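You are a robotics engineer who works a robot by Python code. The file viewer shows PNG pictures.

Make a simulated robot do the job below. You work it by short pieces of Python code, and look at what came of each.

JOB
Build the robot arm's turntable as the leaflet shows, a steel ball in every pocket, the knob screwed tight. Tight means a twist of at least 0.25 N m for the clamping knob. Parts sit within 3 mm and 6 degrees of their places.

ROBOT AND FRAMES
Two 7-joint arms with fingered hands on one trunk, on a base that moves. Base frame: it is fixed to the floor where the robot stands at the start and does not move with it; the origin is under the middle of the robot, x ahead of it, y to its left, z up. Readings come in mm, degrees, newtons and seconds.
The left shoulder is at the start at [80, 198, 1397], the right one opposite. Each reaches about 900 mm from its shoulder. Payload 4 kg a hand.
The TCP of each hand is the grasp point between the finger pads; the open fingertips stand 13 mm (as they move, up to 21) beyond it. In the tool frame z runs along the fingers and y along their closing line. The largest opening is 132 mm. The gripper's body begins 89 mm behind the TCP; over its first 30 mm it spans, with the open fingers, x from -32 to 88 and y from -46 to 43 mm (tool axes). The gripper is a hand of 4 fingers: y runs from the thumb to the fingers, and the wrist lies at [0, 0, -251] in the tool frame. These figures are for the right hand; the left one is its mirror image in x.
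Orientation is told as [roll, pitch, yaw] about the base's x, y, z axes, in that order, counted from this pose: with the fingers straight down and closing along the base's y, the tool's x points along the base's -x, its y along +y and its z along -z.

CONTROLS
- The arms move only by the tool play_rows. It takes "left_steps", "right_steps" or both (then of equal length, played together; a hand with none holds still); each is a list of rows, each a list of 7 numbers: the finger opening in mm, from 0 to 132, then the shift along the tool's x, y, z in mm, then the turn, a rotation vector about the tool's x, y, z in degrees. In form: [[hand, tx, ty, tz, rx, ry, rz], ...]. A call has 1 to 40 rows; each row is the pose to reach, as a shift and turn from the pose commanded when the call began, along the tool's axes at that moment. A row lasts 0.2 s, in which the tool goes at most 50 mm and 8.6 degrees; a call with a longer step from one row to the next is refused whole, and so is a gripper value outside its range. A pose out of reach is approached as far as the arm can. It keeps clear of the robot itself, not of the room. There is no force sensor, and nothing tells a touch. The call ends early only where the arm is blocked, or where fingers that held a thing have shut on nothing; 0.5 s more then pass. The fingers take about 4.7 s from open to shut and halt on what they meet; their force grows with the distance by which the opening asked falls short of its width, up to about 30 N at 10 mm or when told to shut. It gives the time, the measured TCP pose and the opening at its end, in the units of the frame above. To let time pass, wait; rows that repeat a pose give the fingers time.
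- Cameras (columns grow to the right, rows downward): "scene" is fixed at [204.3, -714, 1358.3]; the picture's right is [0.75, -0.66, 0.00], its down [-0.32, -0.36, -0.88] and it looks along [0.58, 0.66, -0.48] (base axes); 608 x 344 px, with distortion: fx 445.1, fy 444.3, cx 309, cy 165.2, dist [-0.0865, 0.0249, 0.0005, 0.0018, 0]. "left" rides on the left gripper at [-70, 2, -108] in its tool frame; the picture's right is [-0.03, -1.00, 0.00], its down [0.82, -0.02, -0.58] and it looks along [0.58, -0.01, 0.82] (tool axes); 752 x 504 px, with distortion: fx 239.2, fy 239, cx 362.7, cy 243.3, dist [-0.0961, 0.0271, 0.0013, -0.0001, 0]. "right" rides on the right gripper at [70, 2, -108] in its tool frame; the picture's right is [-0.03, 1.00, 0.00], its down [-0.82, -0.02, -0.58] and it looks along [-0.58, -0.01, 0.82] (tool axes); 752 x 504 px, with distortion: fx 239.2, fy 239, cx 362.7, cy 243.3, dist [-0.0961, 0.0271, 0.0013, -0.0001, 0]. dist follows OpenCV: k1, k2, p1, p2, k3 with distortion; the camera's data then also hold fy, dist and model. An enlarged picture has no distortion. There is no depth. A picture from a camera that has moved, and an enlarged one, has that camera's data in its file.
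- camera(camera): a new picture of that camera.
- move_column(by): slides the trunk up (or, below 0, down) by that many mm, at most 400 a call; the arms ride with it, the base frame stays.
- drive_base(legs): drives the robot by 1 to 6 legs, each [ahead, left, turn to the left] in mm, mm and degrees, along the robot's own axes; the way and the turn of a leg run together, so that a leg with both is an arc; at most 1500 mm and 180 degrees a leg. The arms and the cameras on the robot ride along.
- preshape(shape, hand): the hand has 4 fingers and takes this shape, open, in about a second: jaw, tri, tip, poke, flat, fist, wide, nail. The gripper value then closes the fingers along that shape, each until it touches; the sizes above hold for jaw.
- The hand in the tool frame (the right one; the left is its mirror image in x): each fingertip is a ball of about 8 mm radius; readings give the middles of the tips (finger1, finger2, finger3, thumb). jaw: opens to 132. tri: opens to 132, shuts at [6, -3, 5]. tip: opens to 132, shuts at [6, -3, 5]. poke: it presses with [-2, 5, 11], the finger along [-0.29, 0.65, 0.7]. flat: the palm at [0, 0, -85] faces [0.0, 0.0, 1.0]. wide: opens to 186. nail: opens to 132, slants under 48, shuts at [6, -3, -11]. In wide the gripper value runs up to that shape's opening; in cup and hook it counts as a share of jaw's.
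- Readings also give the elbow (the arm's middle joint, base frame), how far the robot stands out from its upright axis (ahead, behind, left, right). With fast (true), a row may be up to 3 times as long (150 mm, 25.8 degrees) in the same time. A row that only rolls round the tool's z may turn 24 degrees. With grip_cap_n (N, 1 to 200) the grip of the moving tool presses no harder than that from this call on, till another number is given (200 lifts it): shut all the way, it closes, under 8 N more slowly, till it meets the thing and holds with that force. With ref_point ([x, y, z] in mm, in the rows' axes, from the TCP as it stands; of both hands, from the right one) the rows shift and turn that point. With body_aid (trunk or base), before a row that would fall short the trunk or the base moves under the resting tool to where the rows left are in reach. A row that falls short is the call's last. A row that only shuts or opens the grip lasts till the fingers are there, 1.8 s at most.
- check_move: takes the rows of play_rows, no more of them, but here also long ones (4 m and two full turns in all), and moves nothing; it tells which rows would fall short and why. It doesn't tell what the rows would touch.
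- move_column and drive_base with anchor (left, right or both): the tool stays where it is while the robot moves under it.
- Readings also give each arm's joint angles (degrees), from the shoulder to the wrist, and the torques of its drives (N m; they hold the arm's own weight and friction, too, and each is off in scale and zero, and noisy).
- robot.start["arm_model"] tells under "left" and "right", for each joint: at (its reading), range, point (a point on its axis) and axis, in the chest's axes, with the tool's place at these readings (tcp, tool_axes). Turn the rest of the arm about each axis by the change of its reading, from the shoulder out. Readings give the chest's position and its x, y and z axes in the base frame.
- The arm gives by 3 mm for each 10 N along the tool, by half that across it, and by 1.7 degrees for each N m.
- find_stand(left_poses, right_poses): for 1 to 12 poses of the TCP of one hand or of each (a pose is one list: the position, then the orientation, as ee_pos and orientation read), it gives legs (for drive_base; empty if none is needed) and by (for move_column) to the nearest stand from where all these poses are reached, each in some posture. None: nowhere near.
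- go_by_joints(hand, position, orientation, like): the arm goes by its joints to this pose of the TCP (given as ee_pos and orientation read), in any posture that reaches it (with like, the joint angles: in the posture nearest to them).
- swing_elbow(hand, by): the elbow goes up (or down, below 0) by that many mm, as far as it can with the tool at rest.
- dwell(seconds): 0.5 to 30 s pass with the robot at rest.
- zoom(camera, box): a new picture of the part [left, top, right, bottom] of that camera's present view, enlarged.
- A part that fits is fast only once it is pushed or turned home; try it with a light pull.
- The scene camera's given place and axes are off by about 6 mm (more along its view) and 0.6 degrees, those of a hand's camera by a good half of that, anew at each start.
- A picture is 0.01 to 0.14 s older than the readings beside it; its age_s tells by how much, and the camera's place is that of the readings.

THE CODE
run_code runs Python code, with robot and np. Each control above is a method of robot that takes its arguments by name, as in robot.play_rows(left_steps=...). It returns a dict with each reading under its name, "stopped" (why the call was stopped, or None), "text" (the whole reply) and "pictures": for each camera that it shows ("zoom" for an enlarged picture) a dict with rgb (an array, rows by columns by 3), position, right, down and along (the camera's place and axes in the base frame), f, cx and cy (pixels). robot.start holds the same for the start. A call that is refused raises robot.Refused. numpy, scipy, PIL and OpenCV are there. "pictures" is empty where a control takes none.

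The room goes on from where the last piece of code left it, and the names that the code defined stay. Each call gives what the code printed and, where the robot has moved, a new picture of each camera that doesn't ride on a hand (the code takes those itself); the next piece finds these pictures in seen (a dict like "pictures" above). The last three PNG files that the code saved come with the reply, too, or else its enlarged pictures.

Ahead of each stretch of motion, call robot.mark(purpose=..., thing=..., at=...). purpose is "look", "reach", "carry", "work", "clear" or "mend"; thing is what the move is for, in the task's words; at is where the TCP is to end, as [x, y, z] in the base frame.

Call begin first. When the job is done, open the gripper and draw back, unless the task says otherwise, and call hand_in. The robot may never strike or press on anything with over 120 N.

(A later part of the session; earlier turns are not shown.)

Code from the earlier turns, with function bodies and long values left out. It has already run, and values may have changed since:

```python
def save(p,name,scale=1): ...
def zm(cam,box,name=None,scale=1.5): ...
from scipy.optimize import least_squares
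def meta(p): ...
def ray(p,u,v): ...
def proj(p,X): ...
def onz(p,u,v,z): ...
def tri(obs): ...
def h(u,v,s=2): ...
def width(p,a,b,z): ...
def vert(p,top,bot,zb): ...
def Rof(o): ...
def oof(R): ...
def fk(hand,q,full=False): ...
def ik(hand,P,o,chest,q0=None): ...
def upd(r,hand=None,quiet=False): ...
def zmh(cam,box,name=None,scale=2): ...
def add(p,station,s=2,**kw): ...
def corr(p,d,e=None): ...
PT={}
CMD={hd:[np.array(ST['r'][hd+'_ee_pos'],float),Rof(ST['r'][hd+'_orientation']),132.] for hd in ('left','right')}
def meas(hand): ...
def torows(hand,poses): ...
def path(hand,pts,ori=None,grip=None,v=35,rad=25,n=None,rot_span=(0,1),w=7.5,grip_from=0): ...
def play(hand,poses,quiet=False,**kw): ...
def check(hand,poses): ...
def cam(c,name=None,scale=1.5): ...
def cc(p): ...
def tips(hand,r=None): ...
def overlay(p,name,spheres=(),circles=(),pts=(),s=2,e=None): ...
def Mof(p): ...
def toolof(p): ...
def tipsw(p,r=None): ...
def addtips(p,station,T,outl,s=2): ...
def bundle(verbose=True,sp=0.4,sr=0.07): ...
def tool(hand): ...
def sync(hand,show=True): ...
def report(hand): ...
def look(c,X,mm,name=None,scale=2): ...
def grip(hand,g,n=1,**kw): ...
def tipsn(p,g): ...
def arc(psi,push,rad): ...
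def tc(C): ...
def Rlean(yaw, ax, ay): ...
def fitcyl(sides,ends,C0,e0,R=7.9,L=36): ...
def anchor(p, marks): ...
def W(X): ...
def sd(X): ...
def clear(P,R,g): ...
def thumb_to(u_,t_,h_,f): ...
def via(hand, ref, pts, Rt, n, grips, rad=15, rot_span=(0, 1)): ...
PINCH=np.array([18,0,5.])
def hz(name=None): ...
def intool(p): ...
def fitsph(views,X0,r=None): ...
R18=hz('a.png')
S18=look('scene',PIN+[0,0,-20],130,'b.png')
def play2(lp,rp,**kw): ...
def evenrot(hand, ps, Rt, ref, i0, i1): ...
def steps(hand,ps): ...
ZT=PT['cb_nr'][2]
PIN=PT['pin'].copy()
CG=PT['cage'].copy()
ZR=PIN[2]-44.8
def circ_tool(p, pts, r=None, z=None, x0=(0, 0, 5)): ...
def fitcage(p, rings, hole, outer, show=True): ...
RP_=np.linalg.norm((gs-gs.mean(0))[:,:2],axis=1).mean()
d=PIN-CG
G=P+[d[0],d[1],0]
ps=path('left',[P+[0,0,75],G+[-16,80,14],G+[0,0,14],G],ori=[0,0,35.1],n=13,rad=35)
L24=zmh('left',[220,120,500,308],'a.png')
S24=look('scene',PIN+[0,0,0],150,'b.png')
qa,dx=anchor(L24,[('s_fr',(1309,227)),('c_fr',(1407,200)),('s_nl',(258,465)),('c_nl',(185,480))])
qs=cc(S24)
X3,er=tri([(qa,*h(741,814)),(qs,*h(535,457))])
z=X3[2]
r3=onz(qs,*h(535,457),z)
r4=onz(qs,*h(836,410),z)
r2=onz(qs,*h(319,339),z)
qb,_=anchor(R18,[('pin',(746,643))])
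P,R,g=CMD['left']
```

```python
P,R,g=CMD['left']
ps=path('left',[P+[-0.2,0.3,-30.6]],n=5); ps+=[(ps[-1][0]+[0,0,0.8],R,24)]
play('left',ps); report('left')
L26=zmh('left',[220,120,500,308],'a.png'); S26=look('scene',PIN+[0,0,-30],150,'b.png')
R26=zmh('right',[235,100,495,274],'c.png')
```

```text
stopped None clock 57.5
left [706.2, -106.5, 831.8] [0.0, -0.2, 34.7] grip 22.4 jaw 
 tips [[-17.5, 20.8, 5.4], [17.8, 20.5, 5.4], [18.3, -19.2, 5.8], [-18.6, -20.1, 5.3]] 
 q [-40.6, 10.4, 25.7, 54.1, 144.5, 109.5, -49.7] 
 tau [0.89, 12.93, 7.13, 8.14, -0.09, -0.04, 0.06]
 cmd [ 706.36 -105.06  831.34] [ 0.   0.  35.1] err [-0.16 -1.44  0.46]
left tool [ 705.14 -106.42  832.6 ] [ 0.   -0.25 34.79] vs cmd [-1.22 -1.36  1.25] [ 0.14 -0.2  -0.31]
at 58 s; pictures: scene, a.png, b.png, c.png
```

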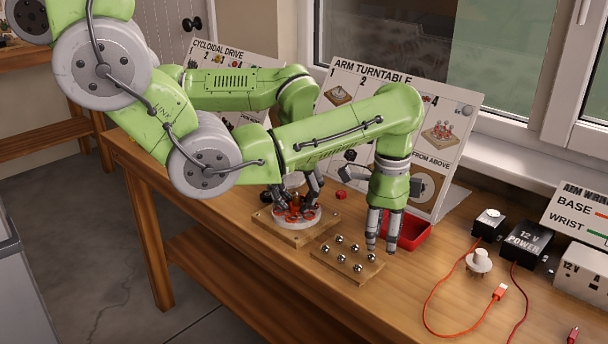

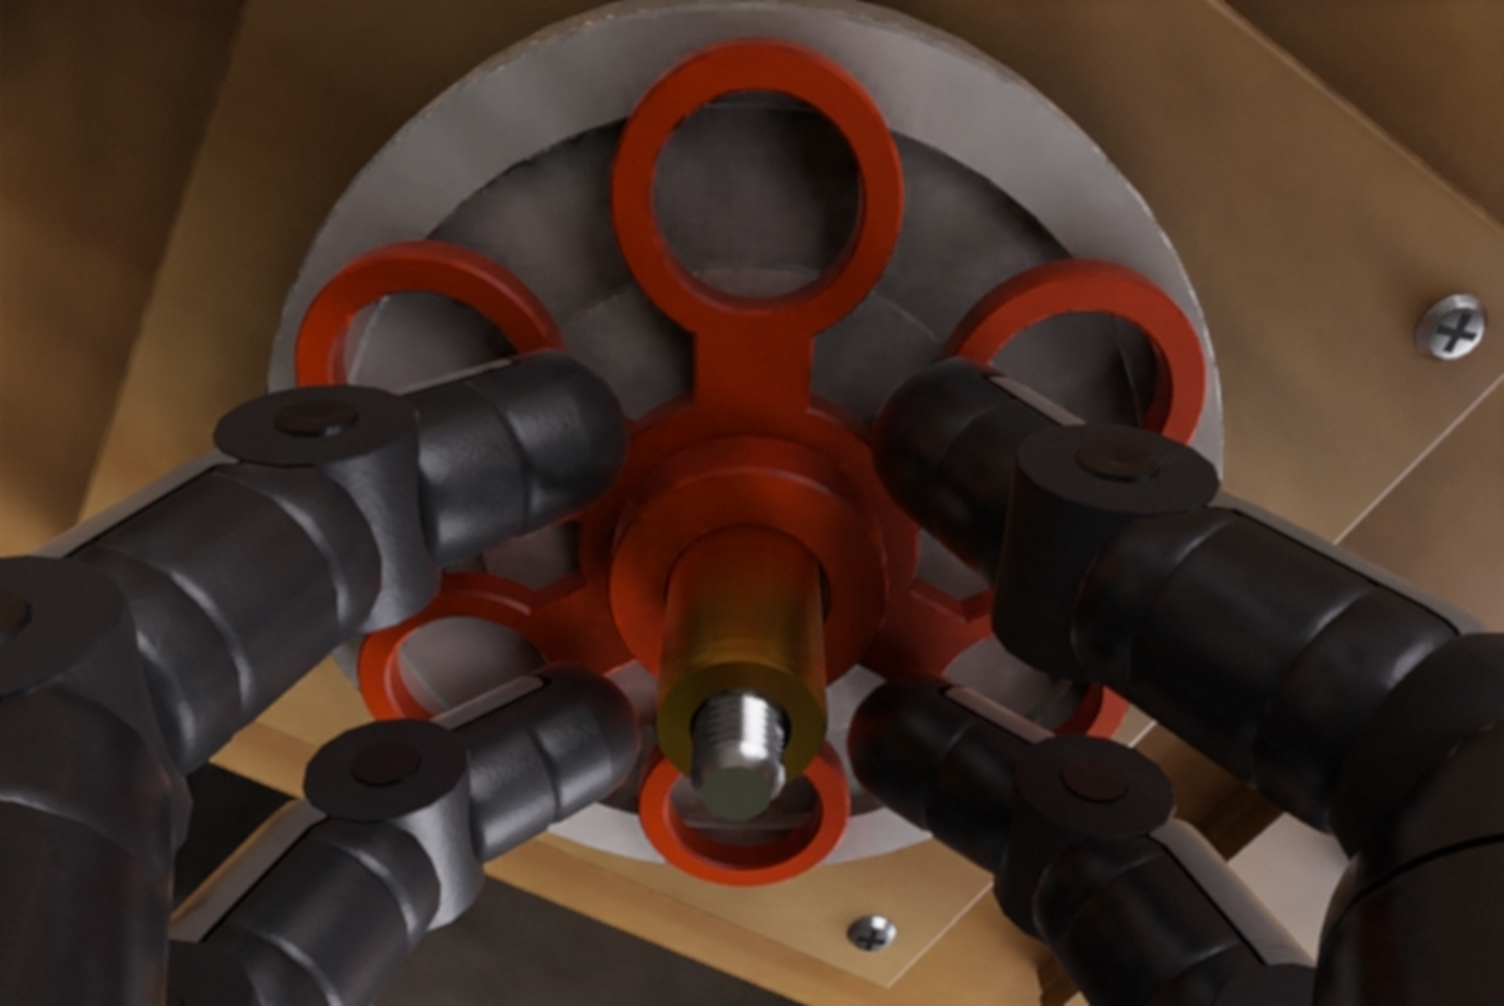

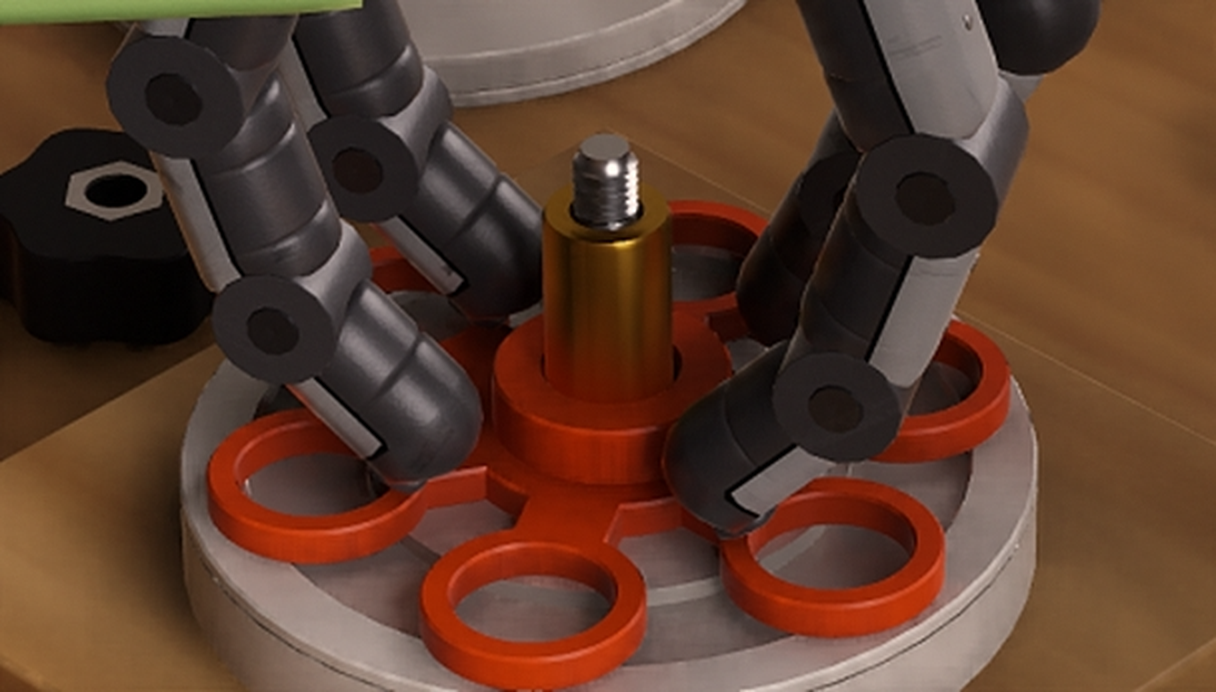

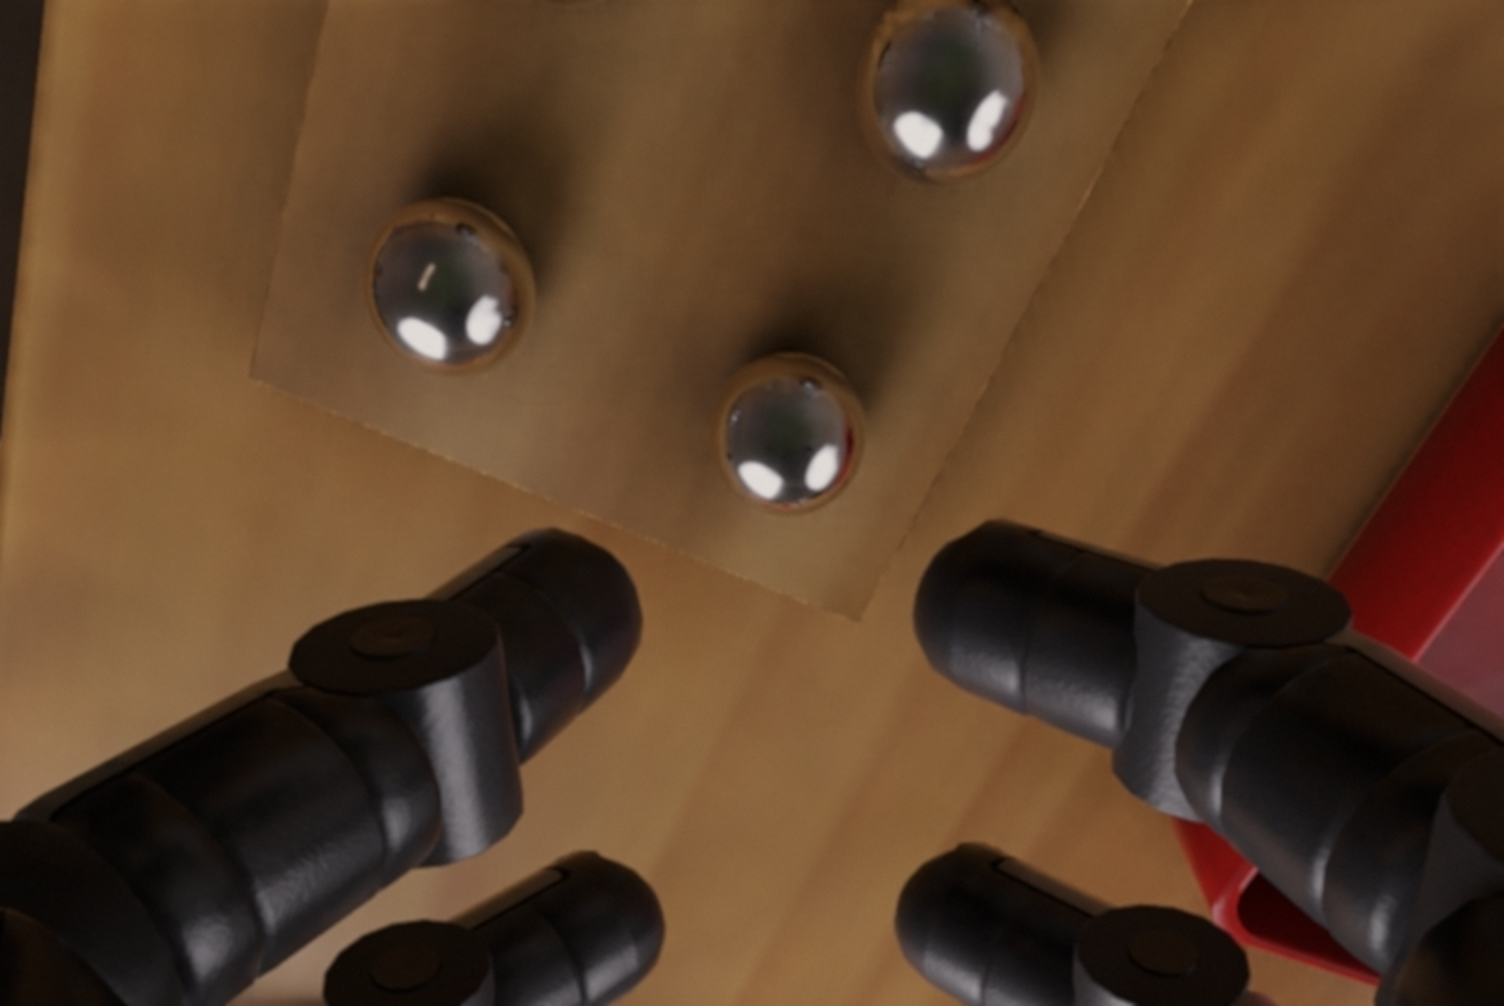

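```python
qa,dx=anchor(R26,[('bfr',(790,433)),('bnr',(450,286)),('rk_nr',(250,376)),('rk_fr',(860,621))])
P,R=toolof(R26); Xp=P+dx+R@PINCH; Pc,Rc,g=CMD['right']; BR=(Pc+Rc@PINCH)-Xp; print('pinch at',Xp,'cmd minus actual',BR)
rp=via('right',PINCH,[PT['bfr']+BR+[0,0,20],PT['bfr']+BR+[0,0,2.5]],Rc,11,25)
Pl=CMD['left'][0]
lp=path('left',[Pl+[0,0,70],[720,100,925]],ori=[0,0,5],grip=35,n=11,rad=25,rot_span=(0.25,1))
print(steps('left',lp)); print(robot.check_move(left_steps=torows('left',lp),right_steps=torows('right',rp))['text'])
robot.mark(purpose='reach',thing='steel ball',at=list(rp[-1][0]))
play2(lp,rp); report('right')
BOXR2=[235,100,495,274]
R27=hz('a.png'); S27=look('scene',PT['bfr'],110,'b.png'); R27b=zmh('right',BOXR2,'c.png')
```

```text
anchor shift [ 0.46  0.52 -0.66]
pinch at [ 717.97 -313.    846.22] cmd minus actual [ 0.84  2.54 -0.61]
(np.float64(36.534422747020436), np.float64(5.457650889055852))
every row is in reach
left fingertips at the last pose, as now bent (base frame): [[736.0, 122.0, 921.0], [700.0, 119.0, 921.0], [704.0, 79.0, 920.0], [740.0, 82.0, 921.0]]
right fingertips at the last pose, as now bent (base frame): [[738.0, -299.0, 801.0], [756.0, -330.0, 802.0], [721.0, -350.0, 802.0], [703.0, -319.0, 801.0]]
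stopped None clock 60.2
left [720.4, 101.1, 925.2] [0.1, 0.1, 5.0] grip 34.1 jaw 
 tips [[-18.0, 26.1, 4.6], [17.9, 26.4, 5.7], [18.0, -25.1, 5.5], [-18.9, -26.0, 5.6]] 
 q [-14.8, -19.7, 57.8, 67.4, 130.5, 133.7, -119.6] 
 tau [0.7, 8.16, 7.57, 7.85, -0.13, 0.08, 0.0]
right [730.5, -324.0, 806.6] [-0.2, 0.0, -60.0] grip 23.5 tip 
 tips [[17.6, 19.7, 4.4], [-18.1, 20.1, 5.1], [-18.4, -20.0, 5.1], [17.9, -19.6, 6.1]] 
 q [18.4, 1.3, 17.3, 73.5, 142.9, 112.6, 94.7] 
 tau [0.33, 10.43, 9.07, 5.92, -0.1, 0.05, -0.07]
right tool [ 728.08 -325.5   807.52] [ -0.37  -0.08 -60.16] vs cmd [-0.79 -2.23  0.72] [-0.26  0.28 -0.16]
at 60 s; pictures: scene, a.png, b.png, c.png
```

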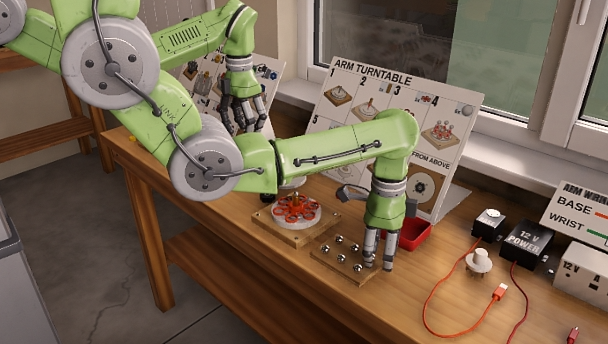

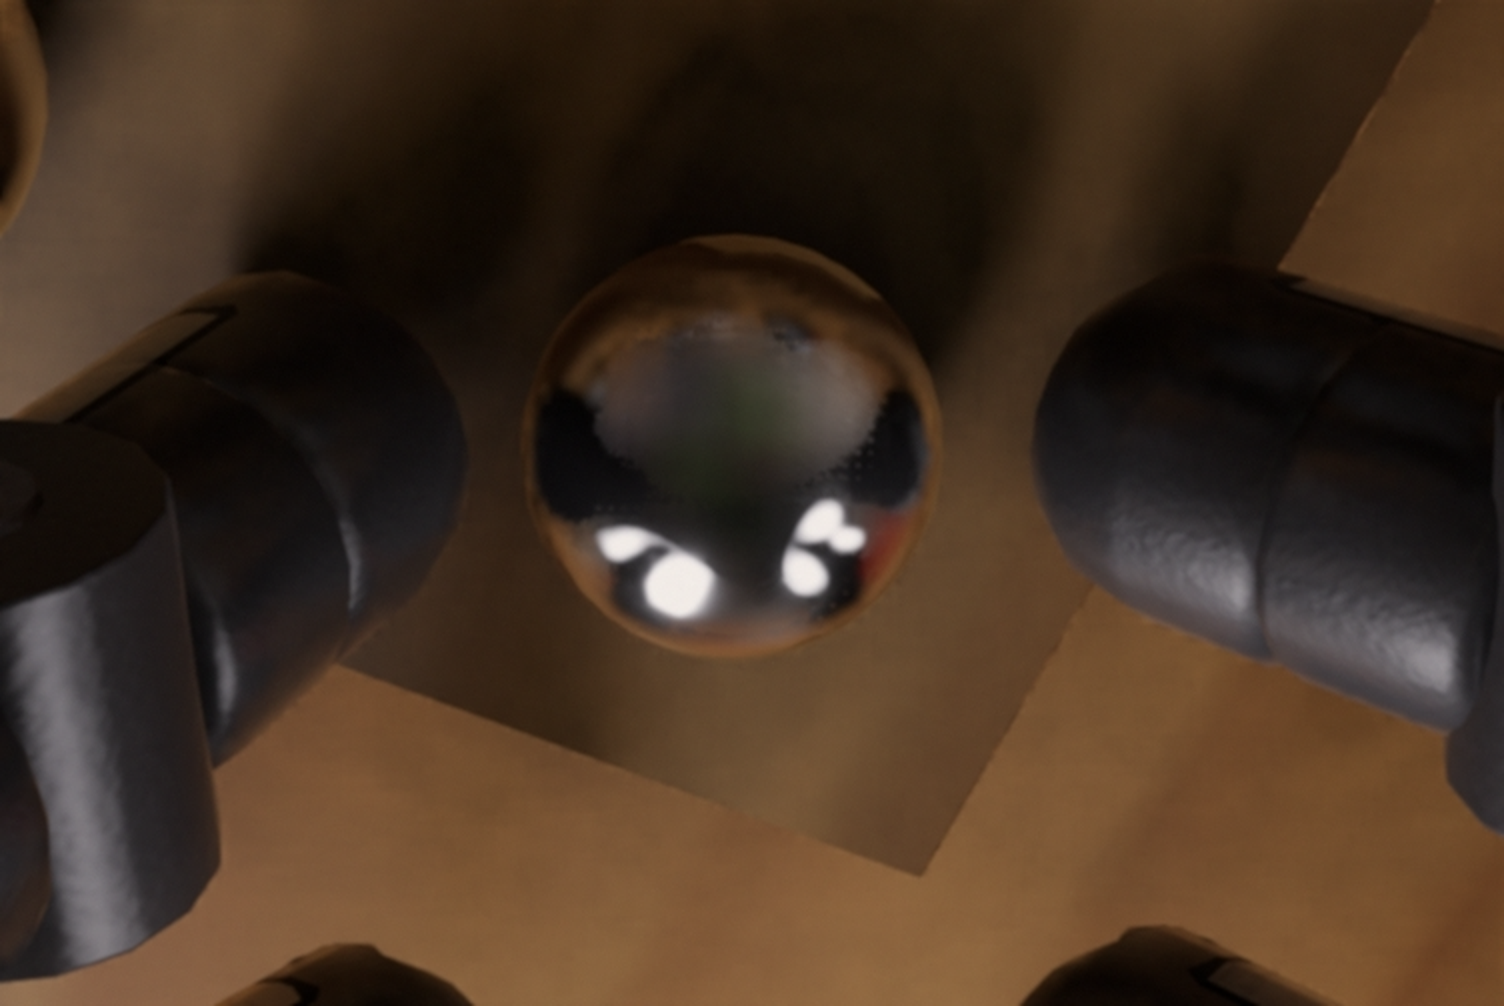

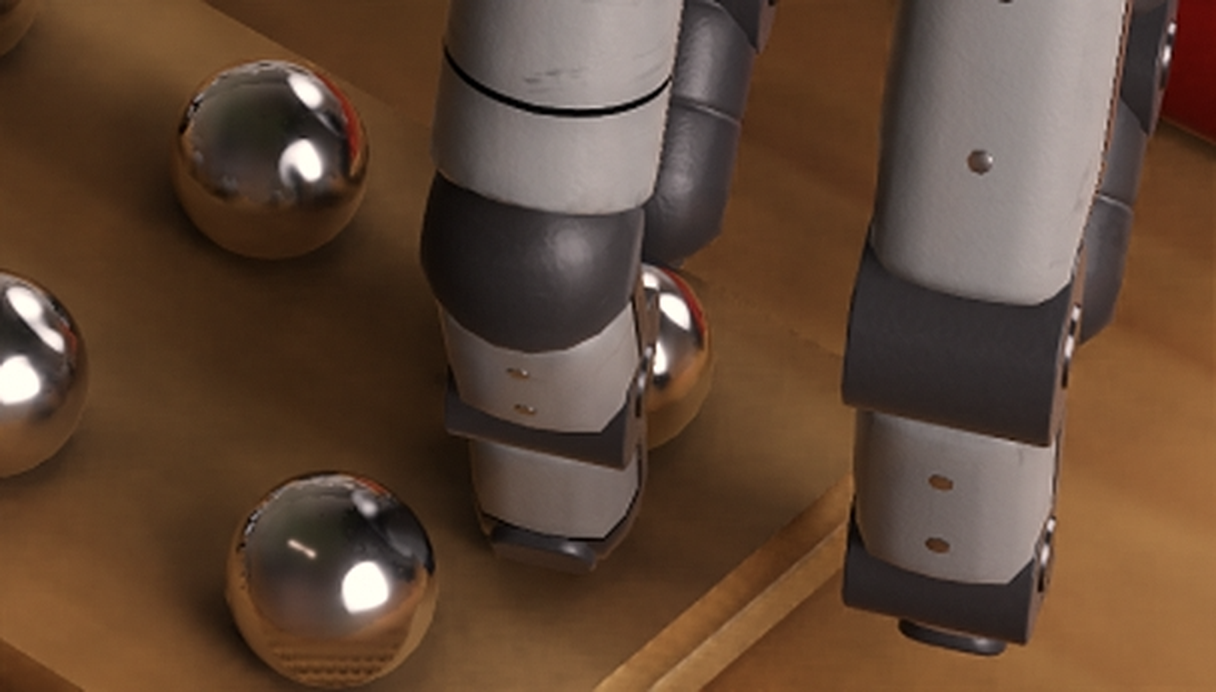

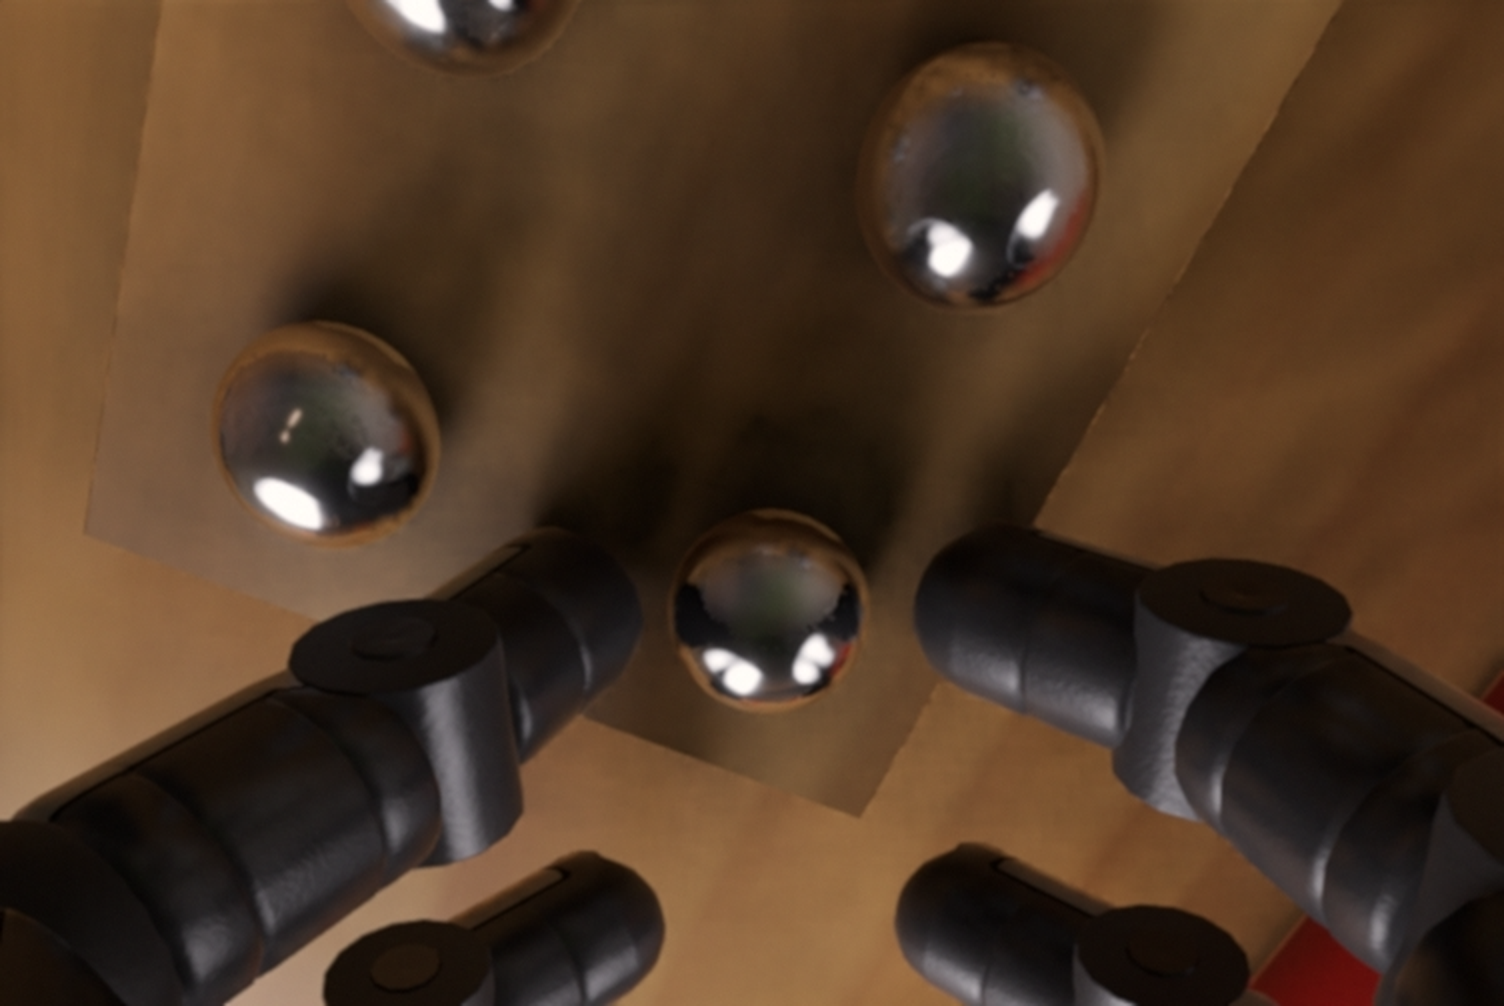

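```python
qa,dx=anchor(R27b,[('bfr',(770,611)),('bnr',(328,435)),('bfm',(980,180)),('rk_nr',(84,533)),('rk_fr',(861,817))])
P,R=toolof(R27b); print('ball in tool',R.T@(PT['bfr']-P-dx))
qt=intool(R27)
bx,e_=fitsph([(qt,[(521,446),(942,446),(735,234),(730,659),(583,296),(881,596),(582,595),(880,297)])],[18,0,6],9.15); print(bx,e_)
for nm,pts,x0 in (('f1',[(1032,450),(1045,385),(1078,330),(1042,510),(1075,562)],[18,20.5,5.5]),('th',[(467,460),(452,394),(417,336),(455,530),(422,585)],[18,-20.5,4.7])):
    def f(x): return [np.linalg.norm(np.cross(np.r_[x,x0[2]]-o,d))-8 for o,d in [ray(qt,*h(*q)) for q in pts]]
    print(nm,least_squares(f,x0[:2]).x)
S28=look('scene',PIN+[0,0,-35],140,'a.png'); L28=look('left',PIN+[0,0,-35],190,'b.png')
```

```text
anchor shift [0.16 0.39 0.06]
ball in tool [17.51 -0.54  7.65]
[18.91 -0.61  4.53] 0.0424353469312706
f1 [18.05 20.78]
th [ 18.69 -20.25]
at 60 s; pictures: a.png, b.png
```

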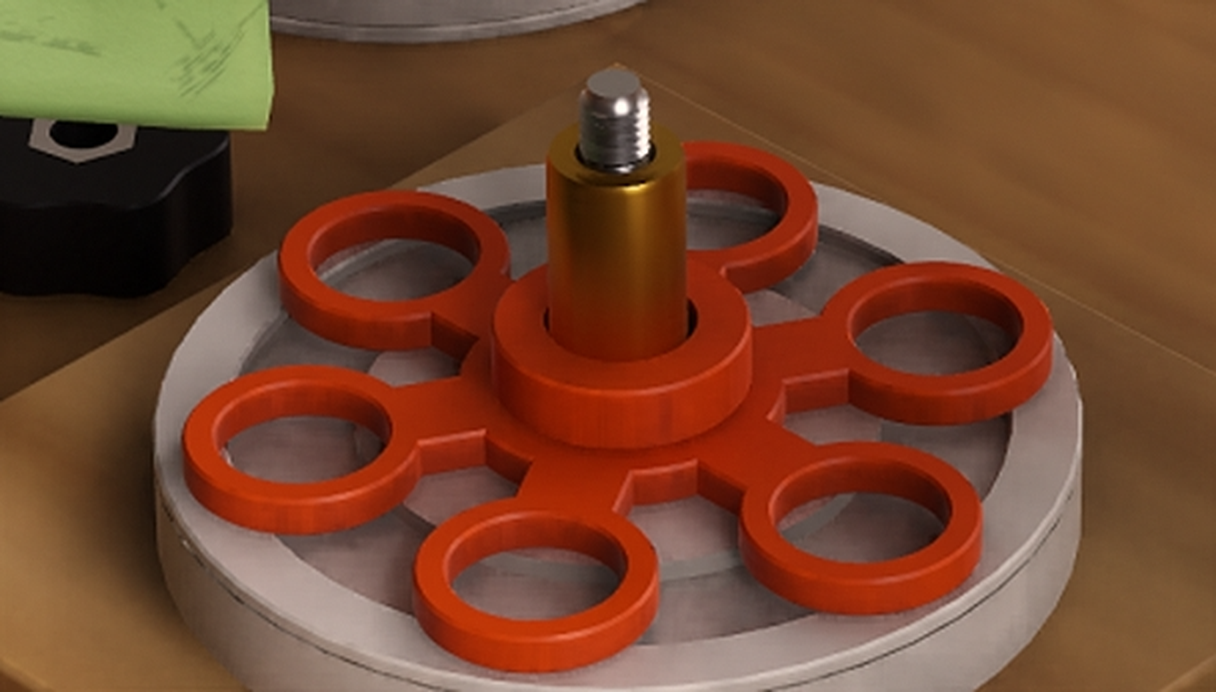

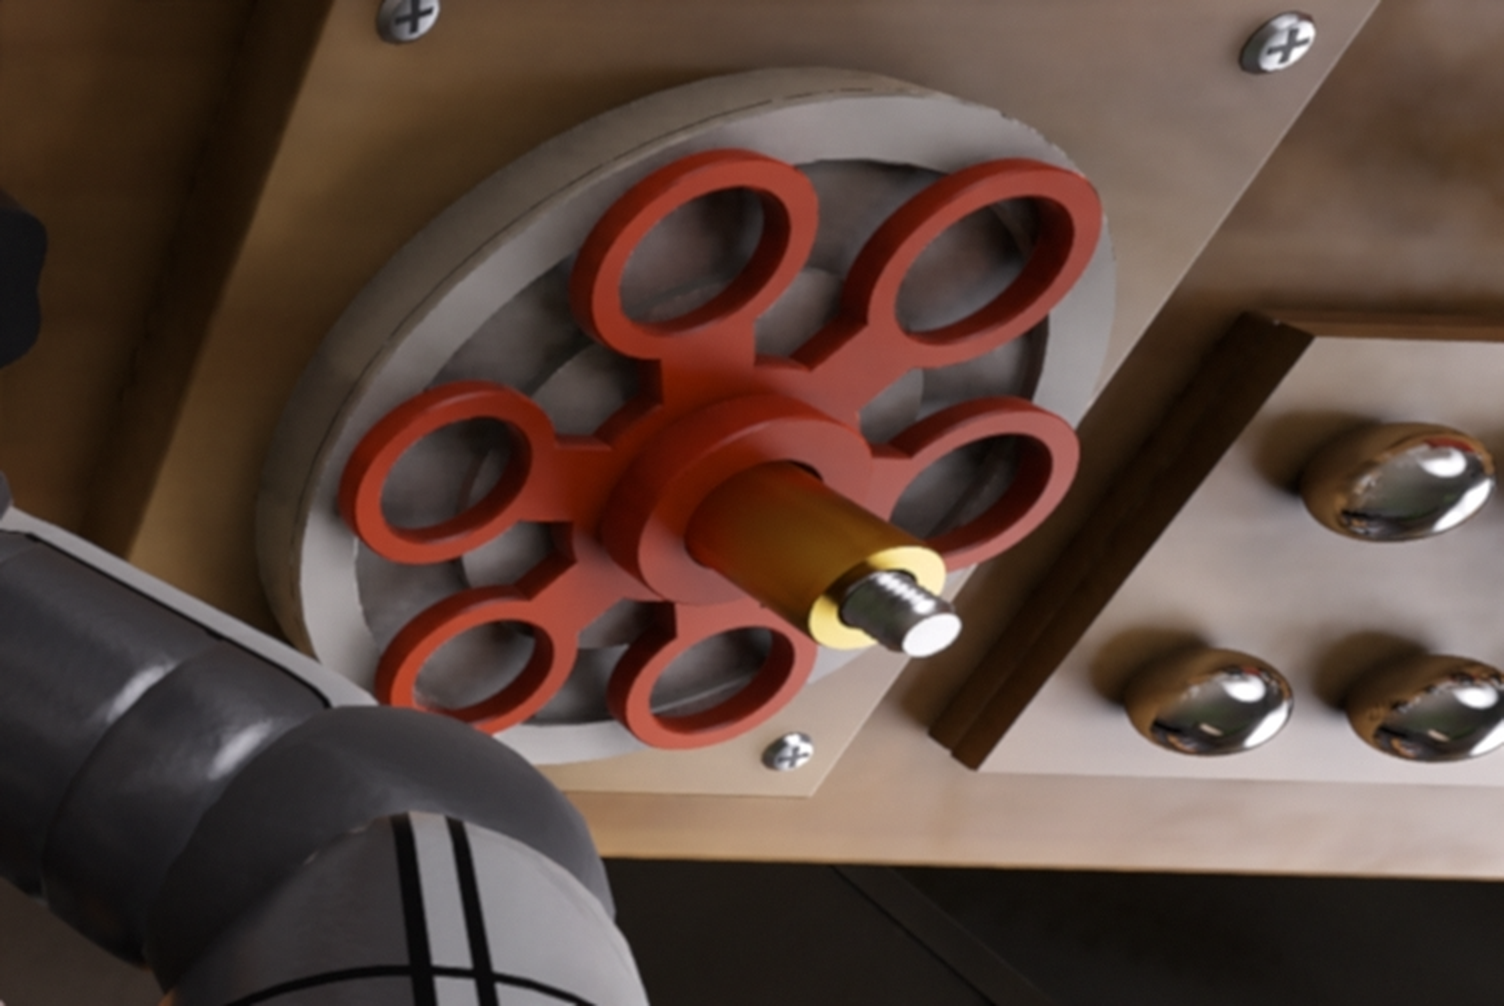

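```python
q=cc(S27); o,d1=ray(q,*h(226,580)); _,d2=ray(q,*h(438,580)); print('ball d',np.linalg.norm(np.cross(PT['bnr']-o,d1))+np.linalg.norm(np.cross(PT['bnr']-o,d2)))
ql,_=anchor(L28,[('s_fl',(414,15)),('s_fr',(1290,43)),('s_nr',(793,754)),('pin',(932,635))])
PK={}
for az,a,b in [(215,(536,566),(722,681)),(275,(862,511),None),(155,(302,434),(482,671)),(335,(938,323),(982,272)),(95,(394,253),(455,482))]:
    if b: X,er=tri([(cc(S28),*h(*a)),(ql,*h(*b))]); print(az,X,er,np.linalg.norm((X-PIN)[:2]),np.degrees(np.arctan2(*(X-PIN)[1::-1])))
P,R,g=CMD['right']; G=P+R@np.array([-0.75,-0.7,1.5])
play('right',[(G,R,g),(G,R,14)],grip_cap_n=1.5)
R28=hz('a.png')
robot.mark(purpose='carry',thing='steel ball',at=list(PIN+[12,-54,-26]))
play('right',[(G+[0,0,1.5],R,14),(G+[0,0,3],R,14)])
R29=hz('b.png'); S29=look('scene',PT['bfr'],110,'c.png')
```

```text
ball d 18.805655820663738
anchor shift [-0.71 -0.33  0.5 ]
215 [ 674.3  -128.26  817.83] [0.12, 0.12] 38.336094564910454 -143.81851828740866
155 [671.18 -90.18 817.33] [0.0, 0.0] 37.400138237090566 155.60601618881523
335 [ 739.99 -122.23  817.95] [0.32, 0.32] 38.512106739660254 -25.54162503524135
95 [702.   -68.49 817.82] [0.08, 0.08] 37.275058982914295 94.98568217426926
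stopped None clock 61.3
right [729.2, -326.1, 805.9] [-0.2, 0.1, -60.1] grip 17.3 tip 
 tips [[18.1, 17.3, 5.5], [-17.7, 13.4, 4.5], [-18.0, -13.6, 4.7], [17.4, -15.6, 5.3]] 
 q [18.6, 1.4, 17.2, 73.4, 143.1, 112.4, 94.6] 
 tau [0.99, 9.72, 8.53, 5.83, -0.11, -0.1, -0.09]
 cmd [ 728.63 -324.27  805.3 ] [  0.   0. -60.] err [ 0.57 -1.83  0.6 ]
stopped None clock 62.2
right [728.8, -326.0, 808.1] [-0.3, 0.0, -60.1] grip 14.9 tip 
 tips [[17.9, 15.6, 4.9], [-18.4, 13.2, 5.0], [-18.0, -12.7, 4.0], [17.4, -15.6, 5.3]] 
 q [18.5, 1.1, 17.5, 73.7, 142.7, 112.9, 94.4] 
 tau [0.48, 10.99, 9.25, 6.37, -0.04, 0.03, -0.05]
 cmd [ 728.63 -324.27  808.3 ] [  0.   0. -60.] err [ 0.17 -1.73 -0.2 ]
at 62 s; pictures: scene, a.png, b.png, c.png
```

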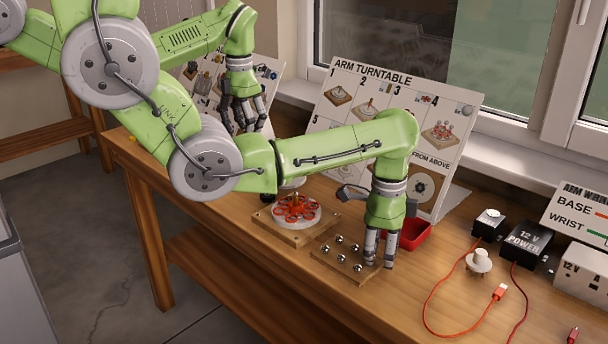

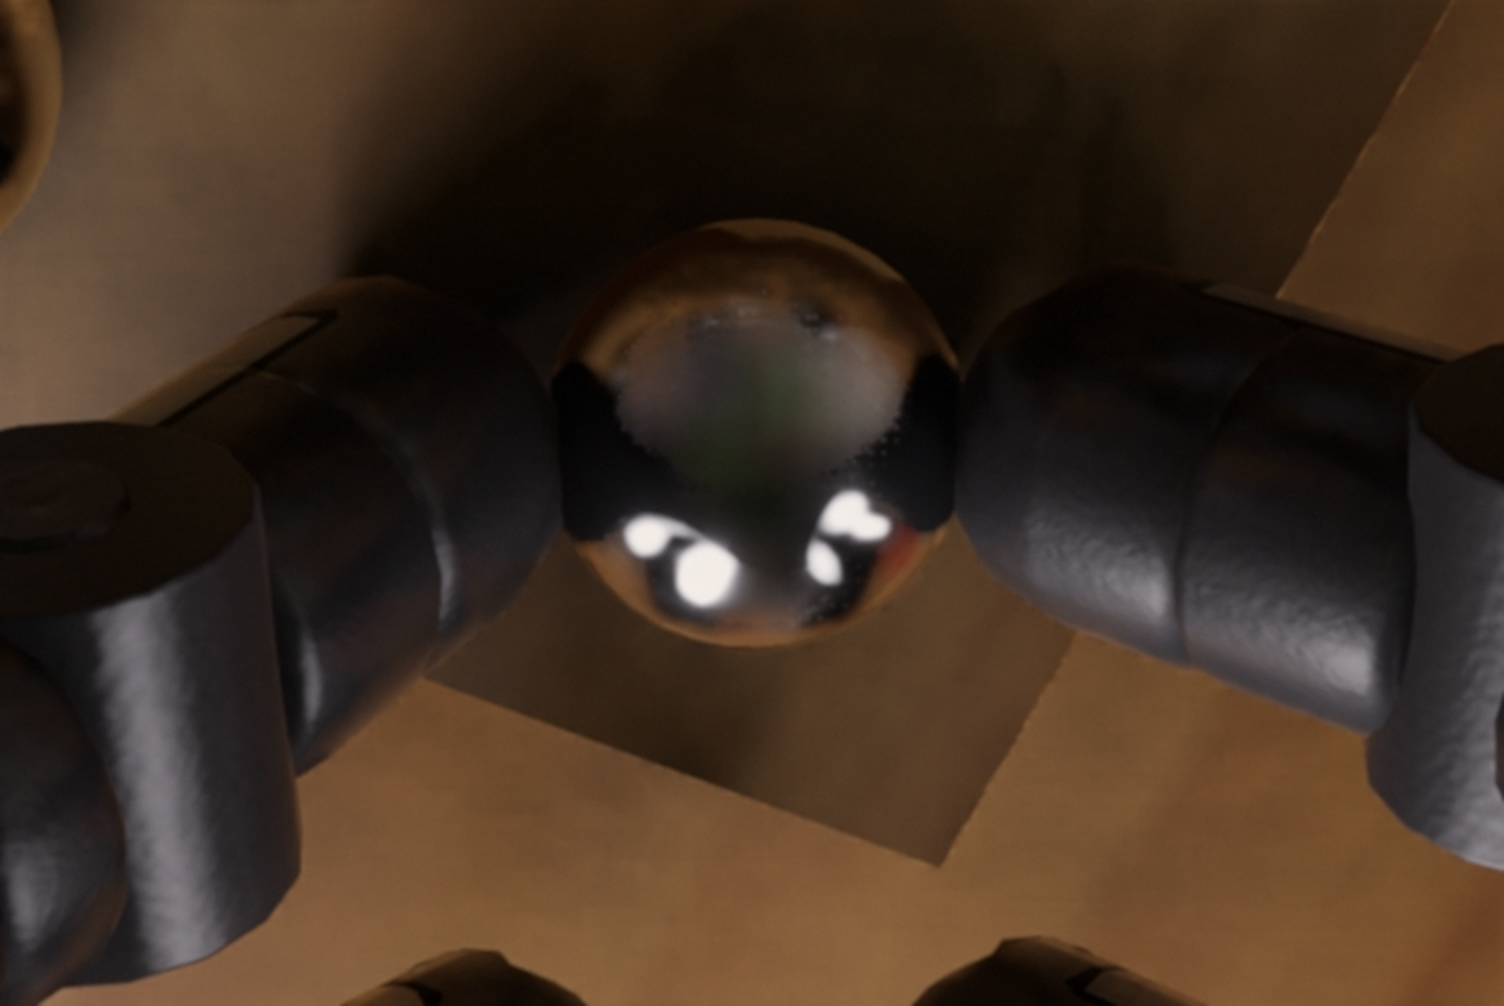

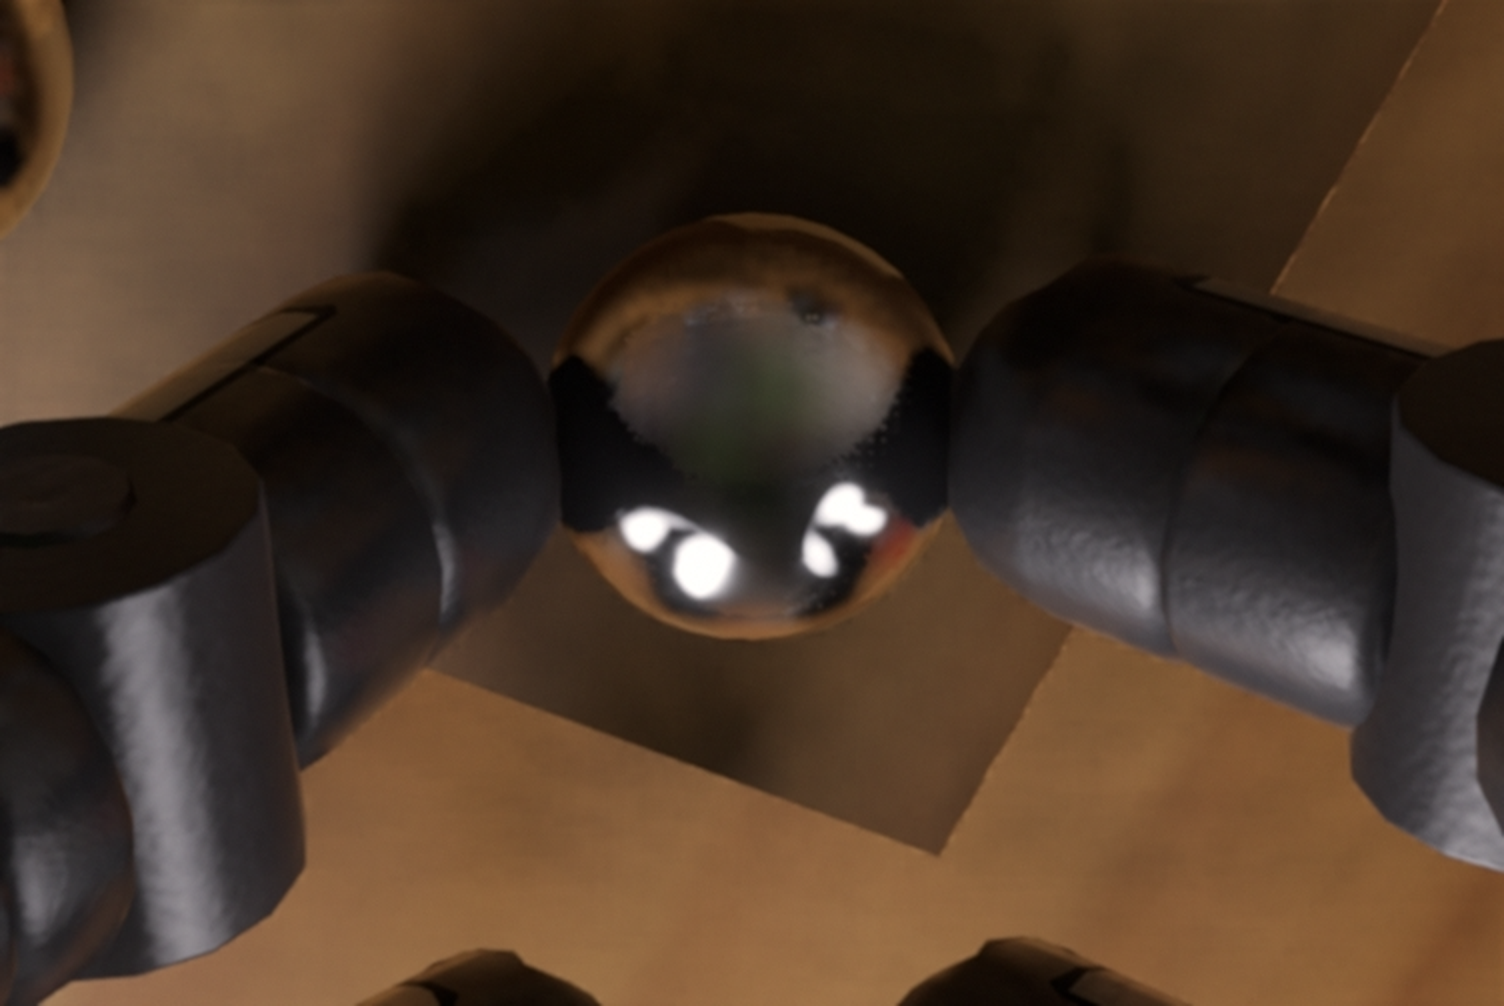

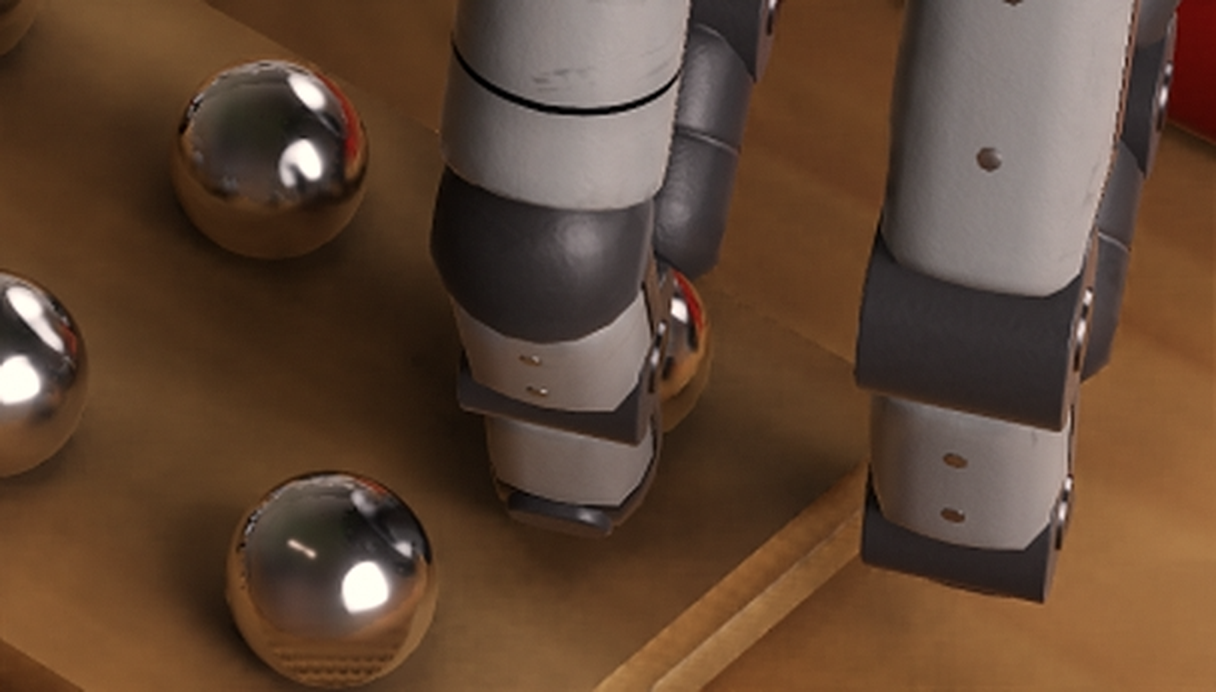

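```python
ZP=817.7
pk=np.array([onz(cc(S28),*h(*a),ZP) for a in [(536,566),(862,511),(302,434),(938,323),(394,253)]]); azs=np.radians([215,275,155,335,95])
def f(x): return (x[:2]+38*np.c_[np.cos(azs+x[2]),np.sin(azs+x[2])]-pk[:,:2]).ravel()
s_=least_squares(f,[705,-106,0]); print(s_.x,np.abs(s_.fun).max()); CC=s_.x.copy()
def pocket(az,z=825.2): a=np.radians(az)+CC[2]; return np.array([CC[0]+38*np.cos(a),CC[1]+38*np.sin(a),z])
BALL=np.array([18.4,0.2,6.8]); BP=np.array([0.2,1.4,0.6])
def carry(az,yaw,zc=845,mid=None,v=32,n=None):
    P,R,g=CMD['right']; X0=P+R@BALL; X1=pocket(az)+BP; Rt=Rof([0,0,yaw])
    pts=[np.r_[X0[:2],zc]]+([np.r_[mid,zc]] if mid is not None else [])+[np.r_[X1[:2],zc+3],X1]
    L=np.linalg.norm(np.diff(np.array([X0]+pts),axis=0),axis=1).sum(); n=n or int(np.ceil(1.5*L/v))
    ps=via('right',BALL,pts,Rt,n,g,rad=18,rot_span=(0.15,0.9))
    robot.mark(purpose='carry',thing='steel ball',at=list(ps[-1][0]))
    print([tuple((p[0]+p[1]@BALL).round(0).astype(int).tolist()) for p in ps],steps('right',ps)); return ps
ps=carry(275,-65,v=35); check('right',ps); play('right',ps)
R30=hz('a.png'); S30=look('scene',PIN+[0,-15,-35],160,'b.png')
```

```text
[ 705.6  -106.31    0.01] 0.4678512811036626
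[(720, -308, 808), (720, -308, 824), (719, -298, 844), (717, -268, 846), (715, -235, 846), (713, -203, 847), (711, -173, 847), (710, -149, 846), (709, -143, 832), (709, -143, 826)] (np.float64(32.370405436889826), np.float64(0.9866666666666704))
every row is in reach
right fingertips at the last pose, as now bent (base frame): [[725.0, -138.0, 826.0], [737.0, -171.0, 827.0], [714.0, -182.0, 827.0], [696.0, -151.0, 827.0]]
stopped None clock 64.6
right [717.4, -160.5, 831.9] [-0.1, -0.2, -64.9] grip 15.1 tip 
 tips [[17.9, 15.6, 4.9], [-18.1, 11.4, 5.7], [-18.2, -12.0, 3.9], [17.4, -15.6, 5.3]] 
 q [-6.0, -5.6, 19.4, 84.1, 138.2, 121.1, 119.4] 
 tau [0.92, 9.01, 9.09, 6.55, 0.05, -0.04, -0.09]
 cmd [ 716.93 -159.51  832.6 ] [  0.   0. -65.] err [ 0.47 -0.99 -0.7 ]
at 65 s; pictures: scene, a.png, b.png
```

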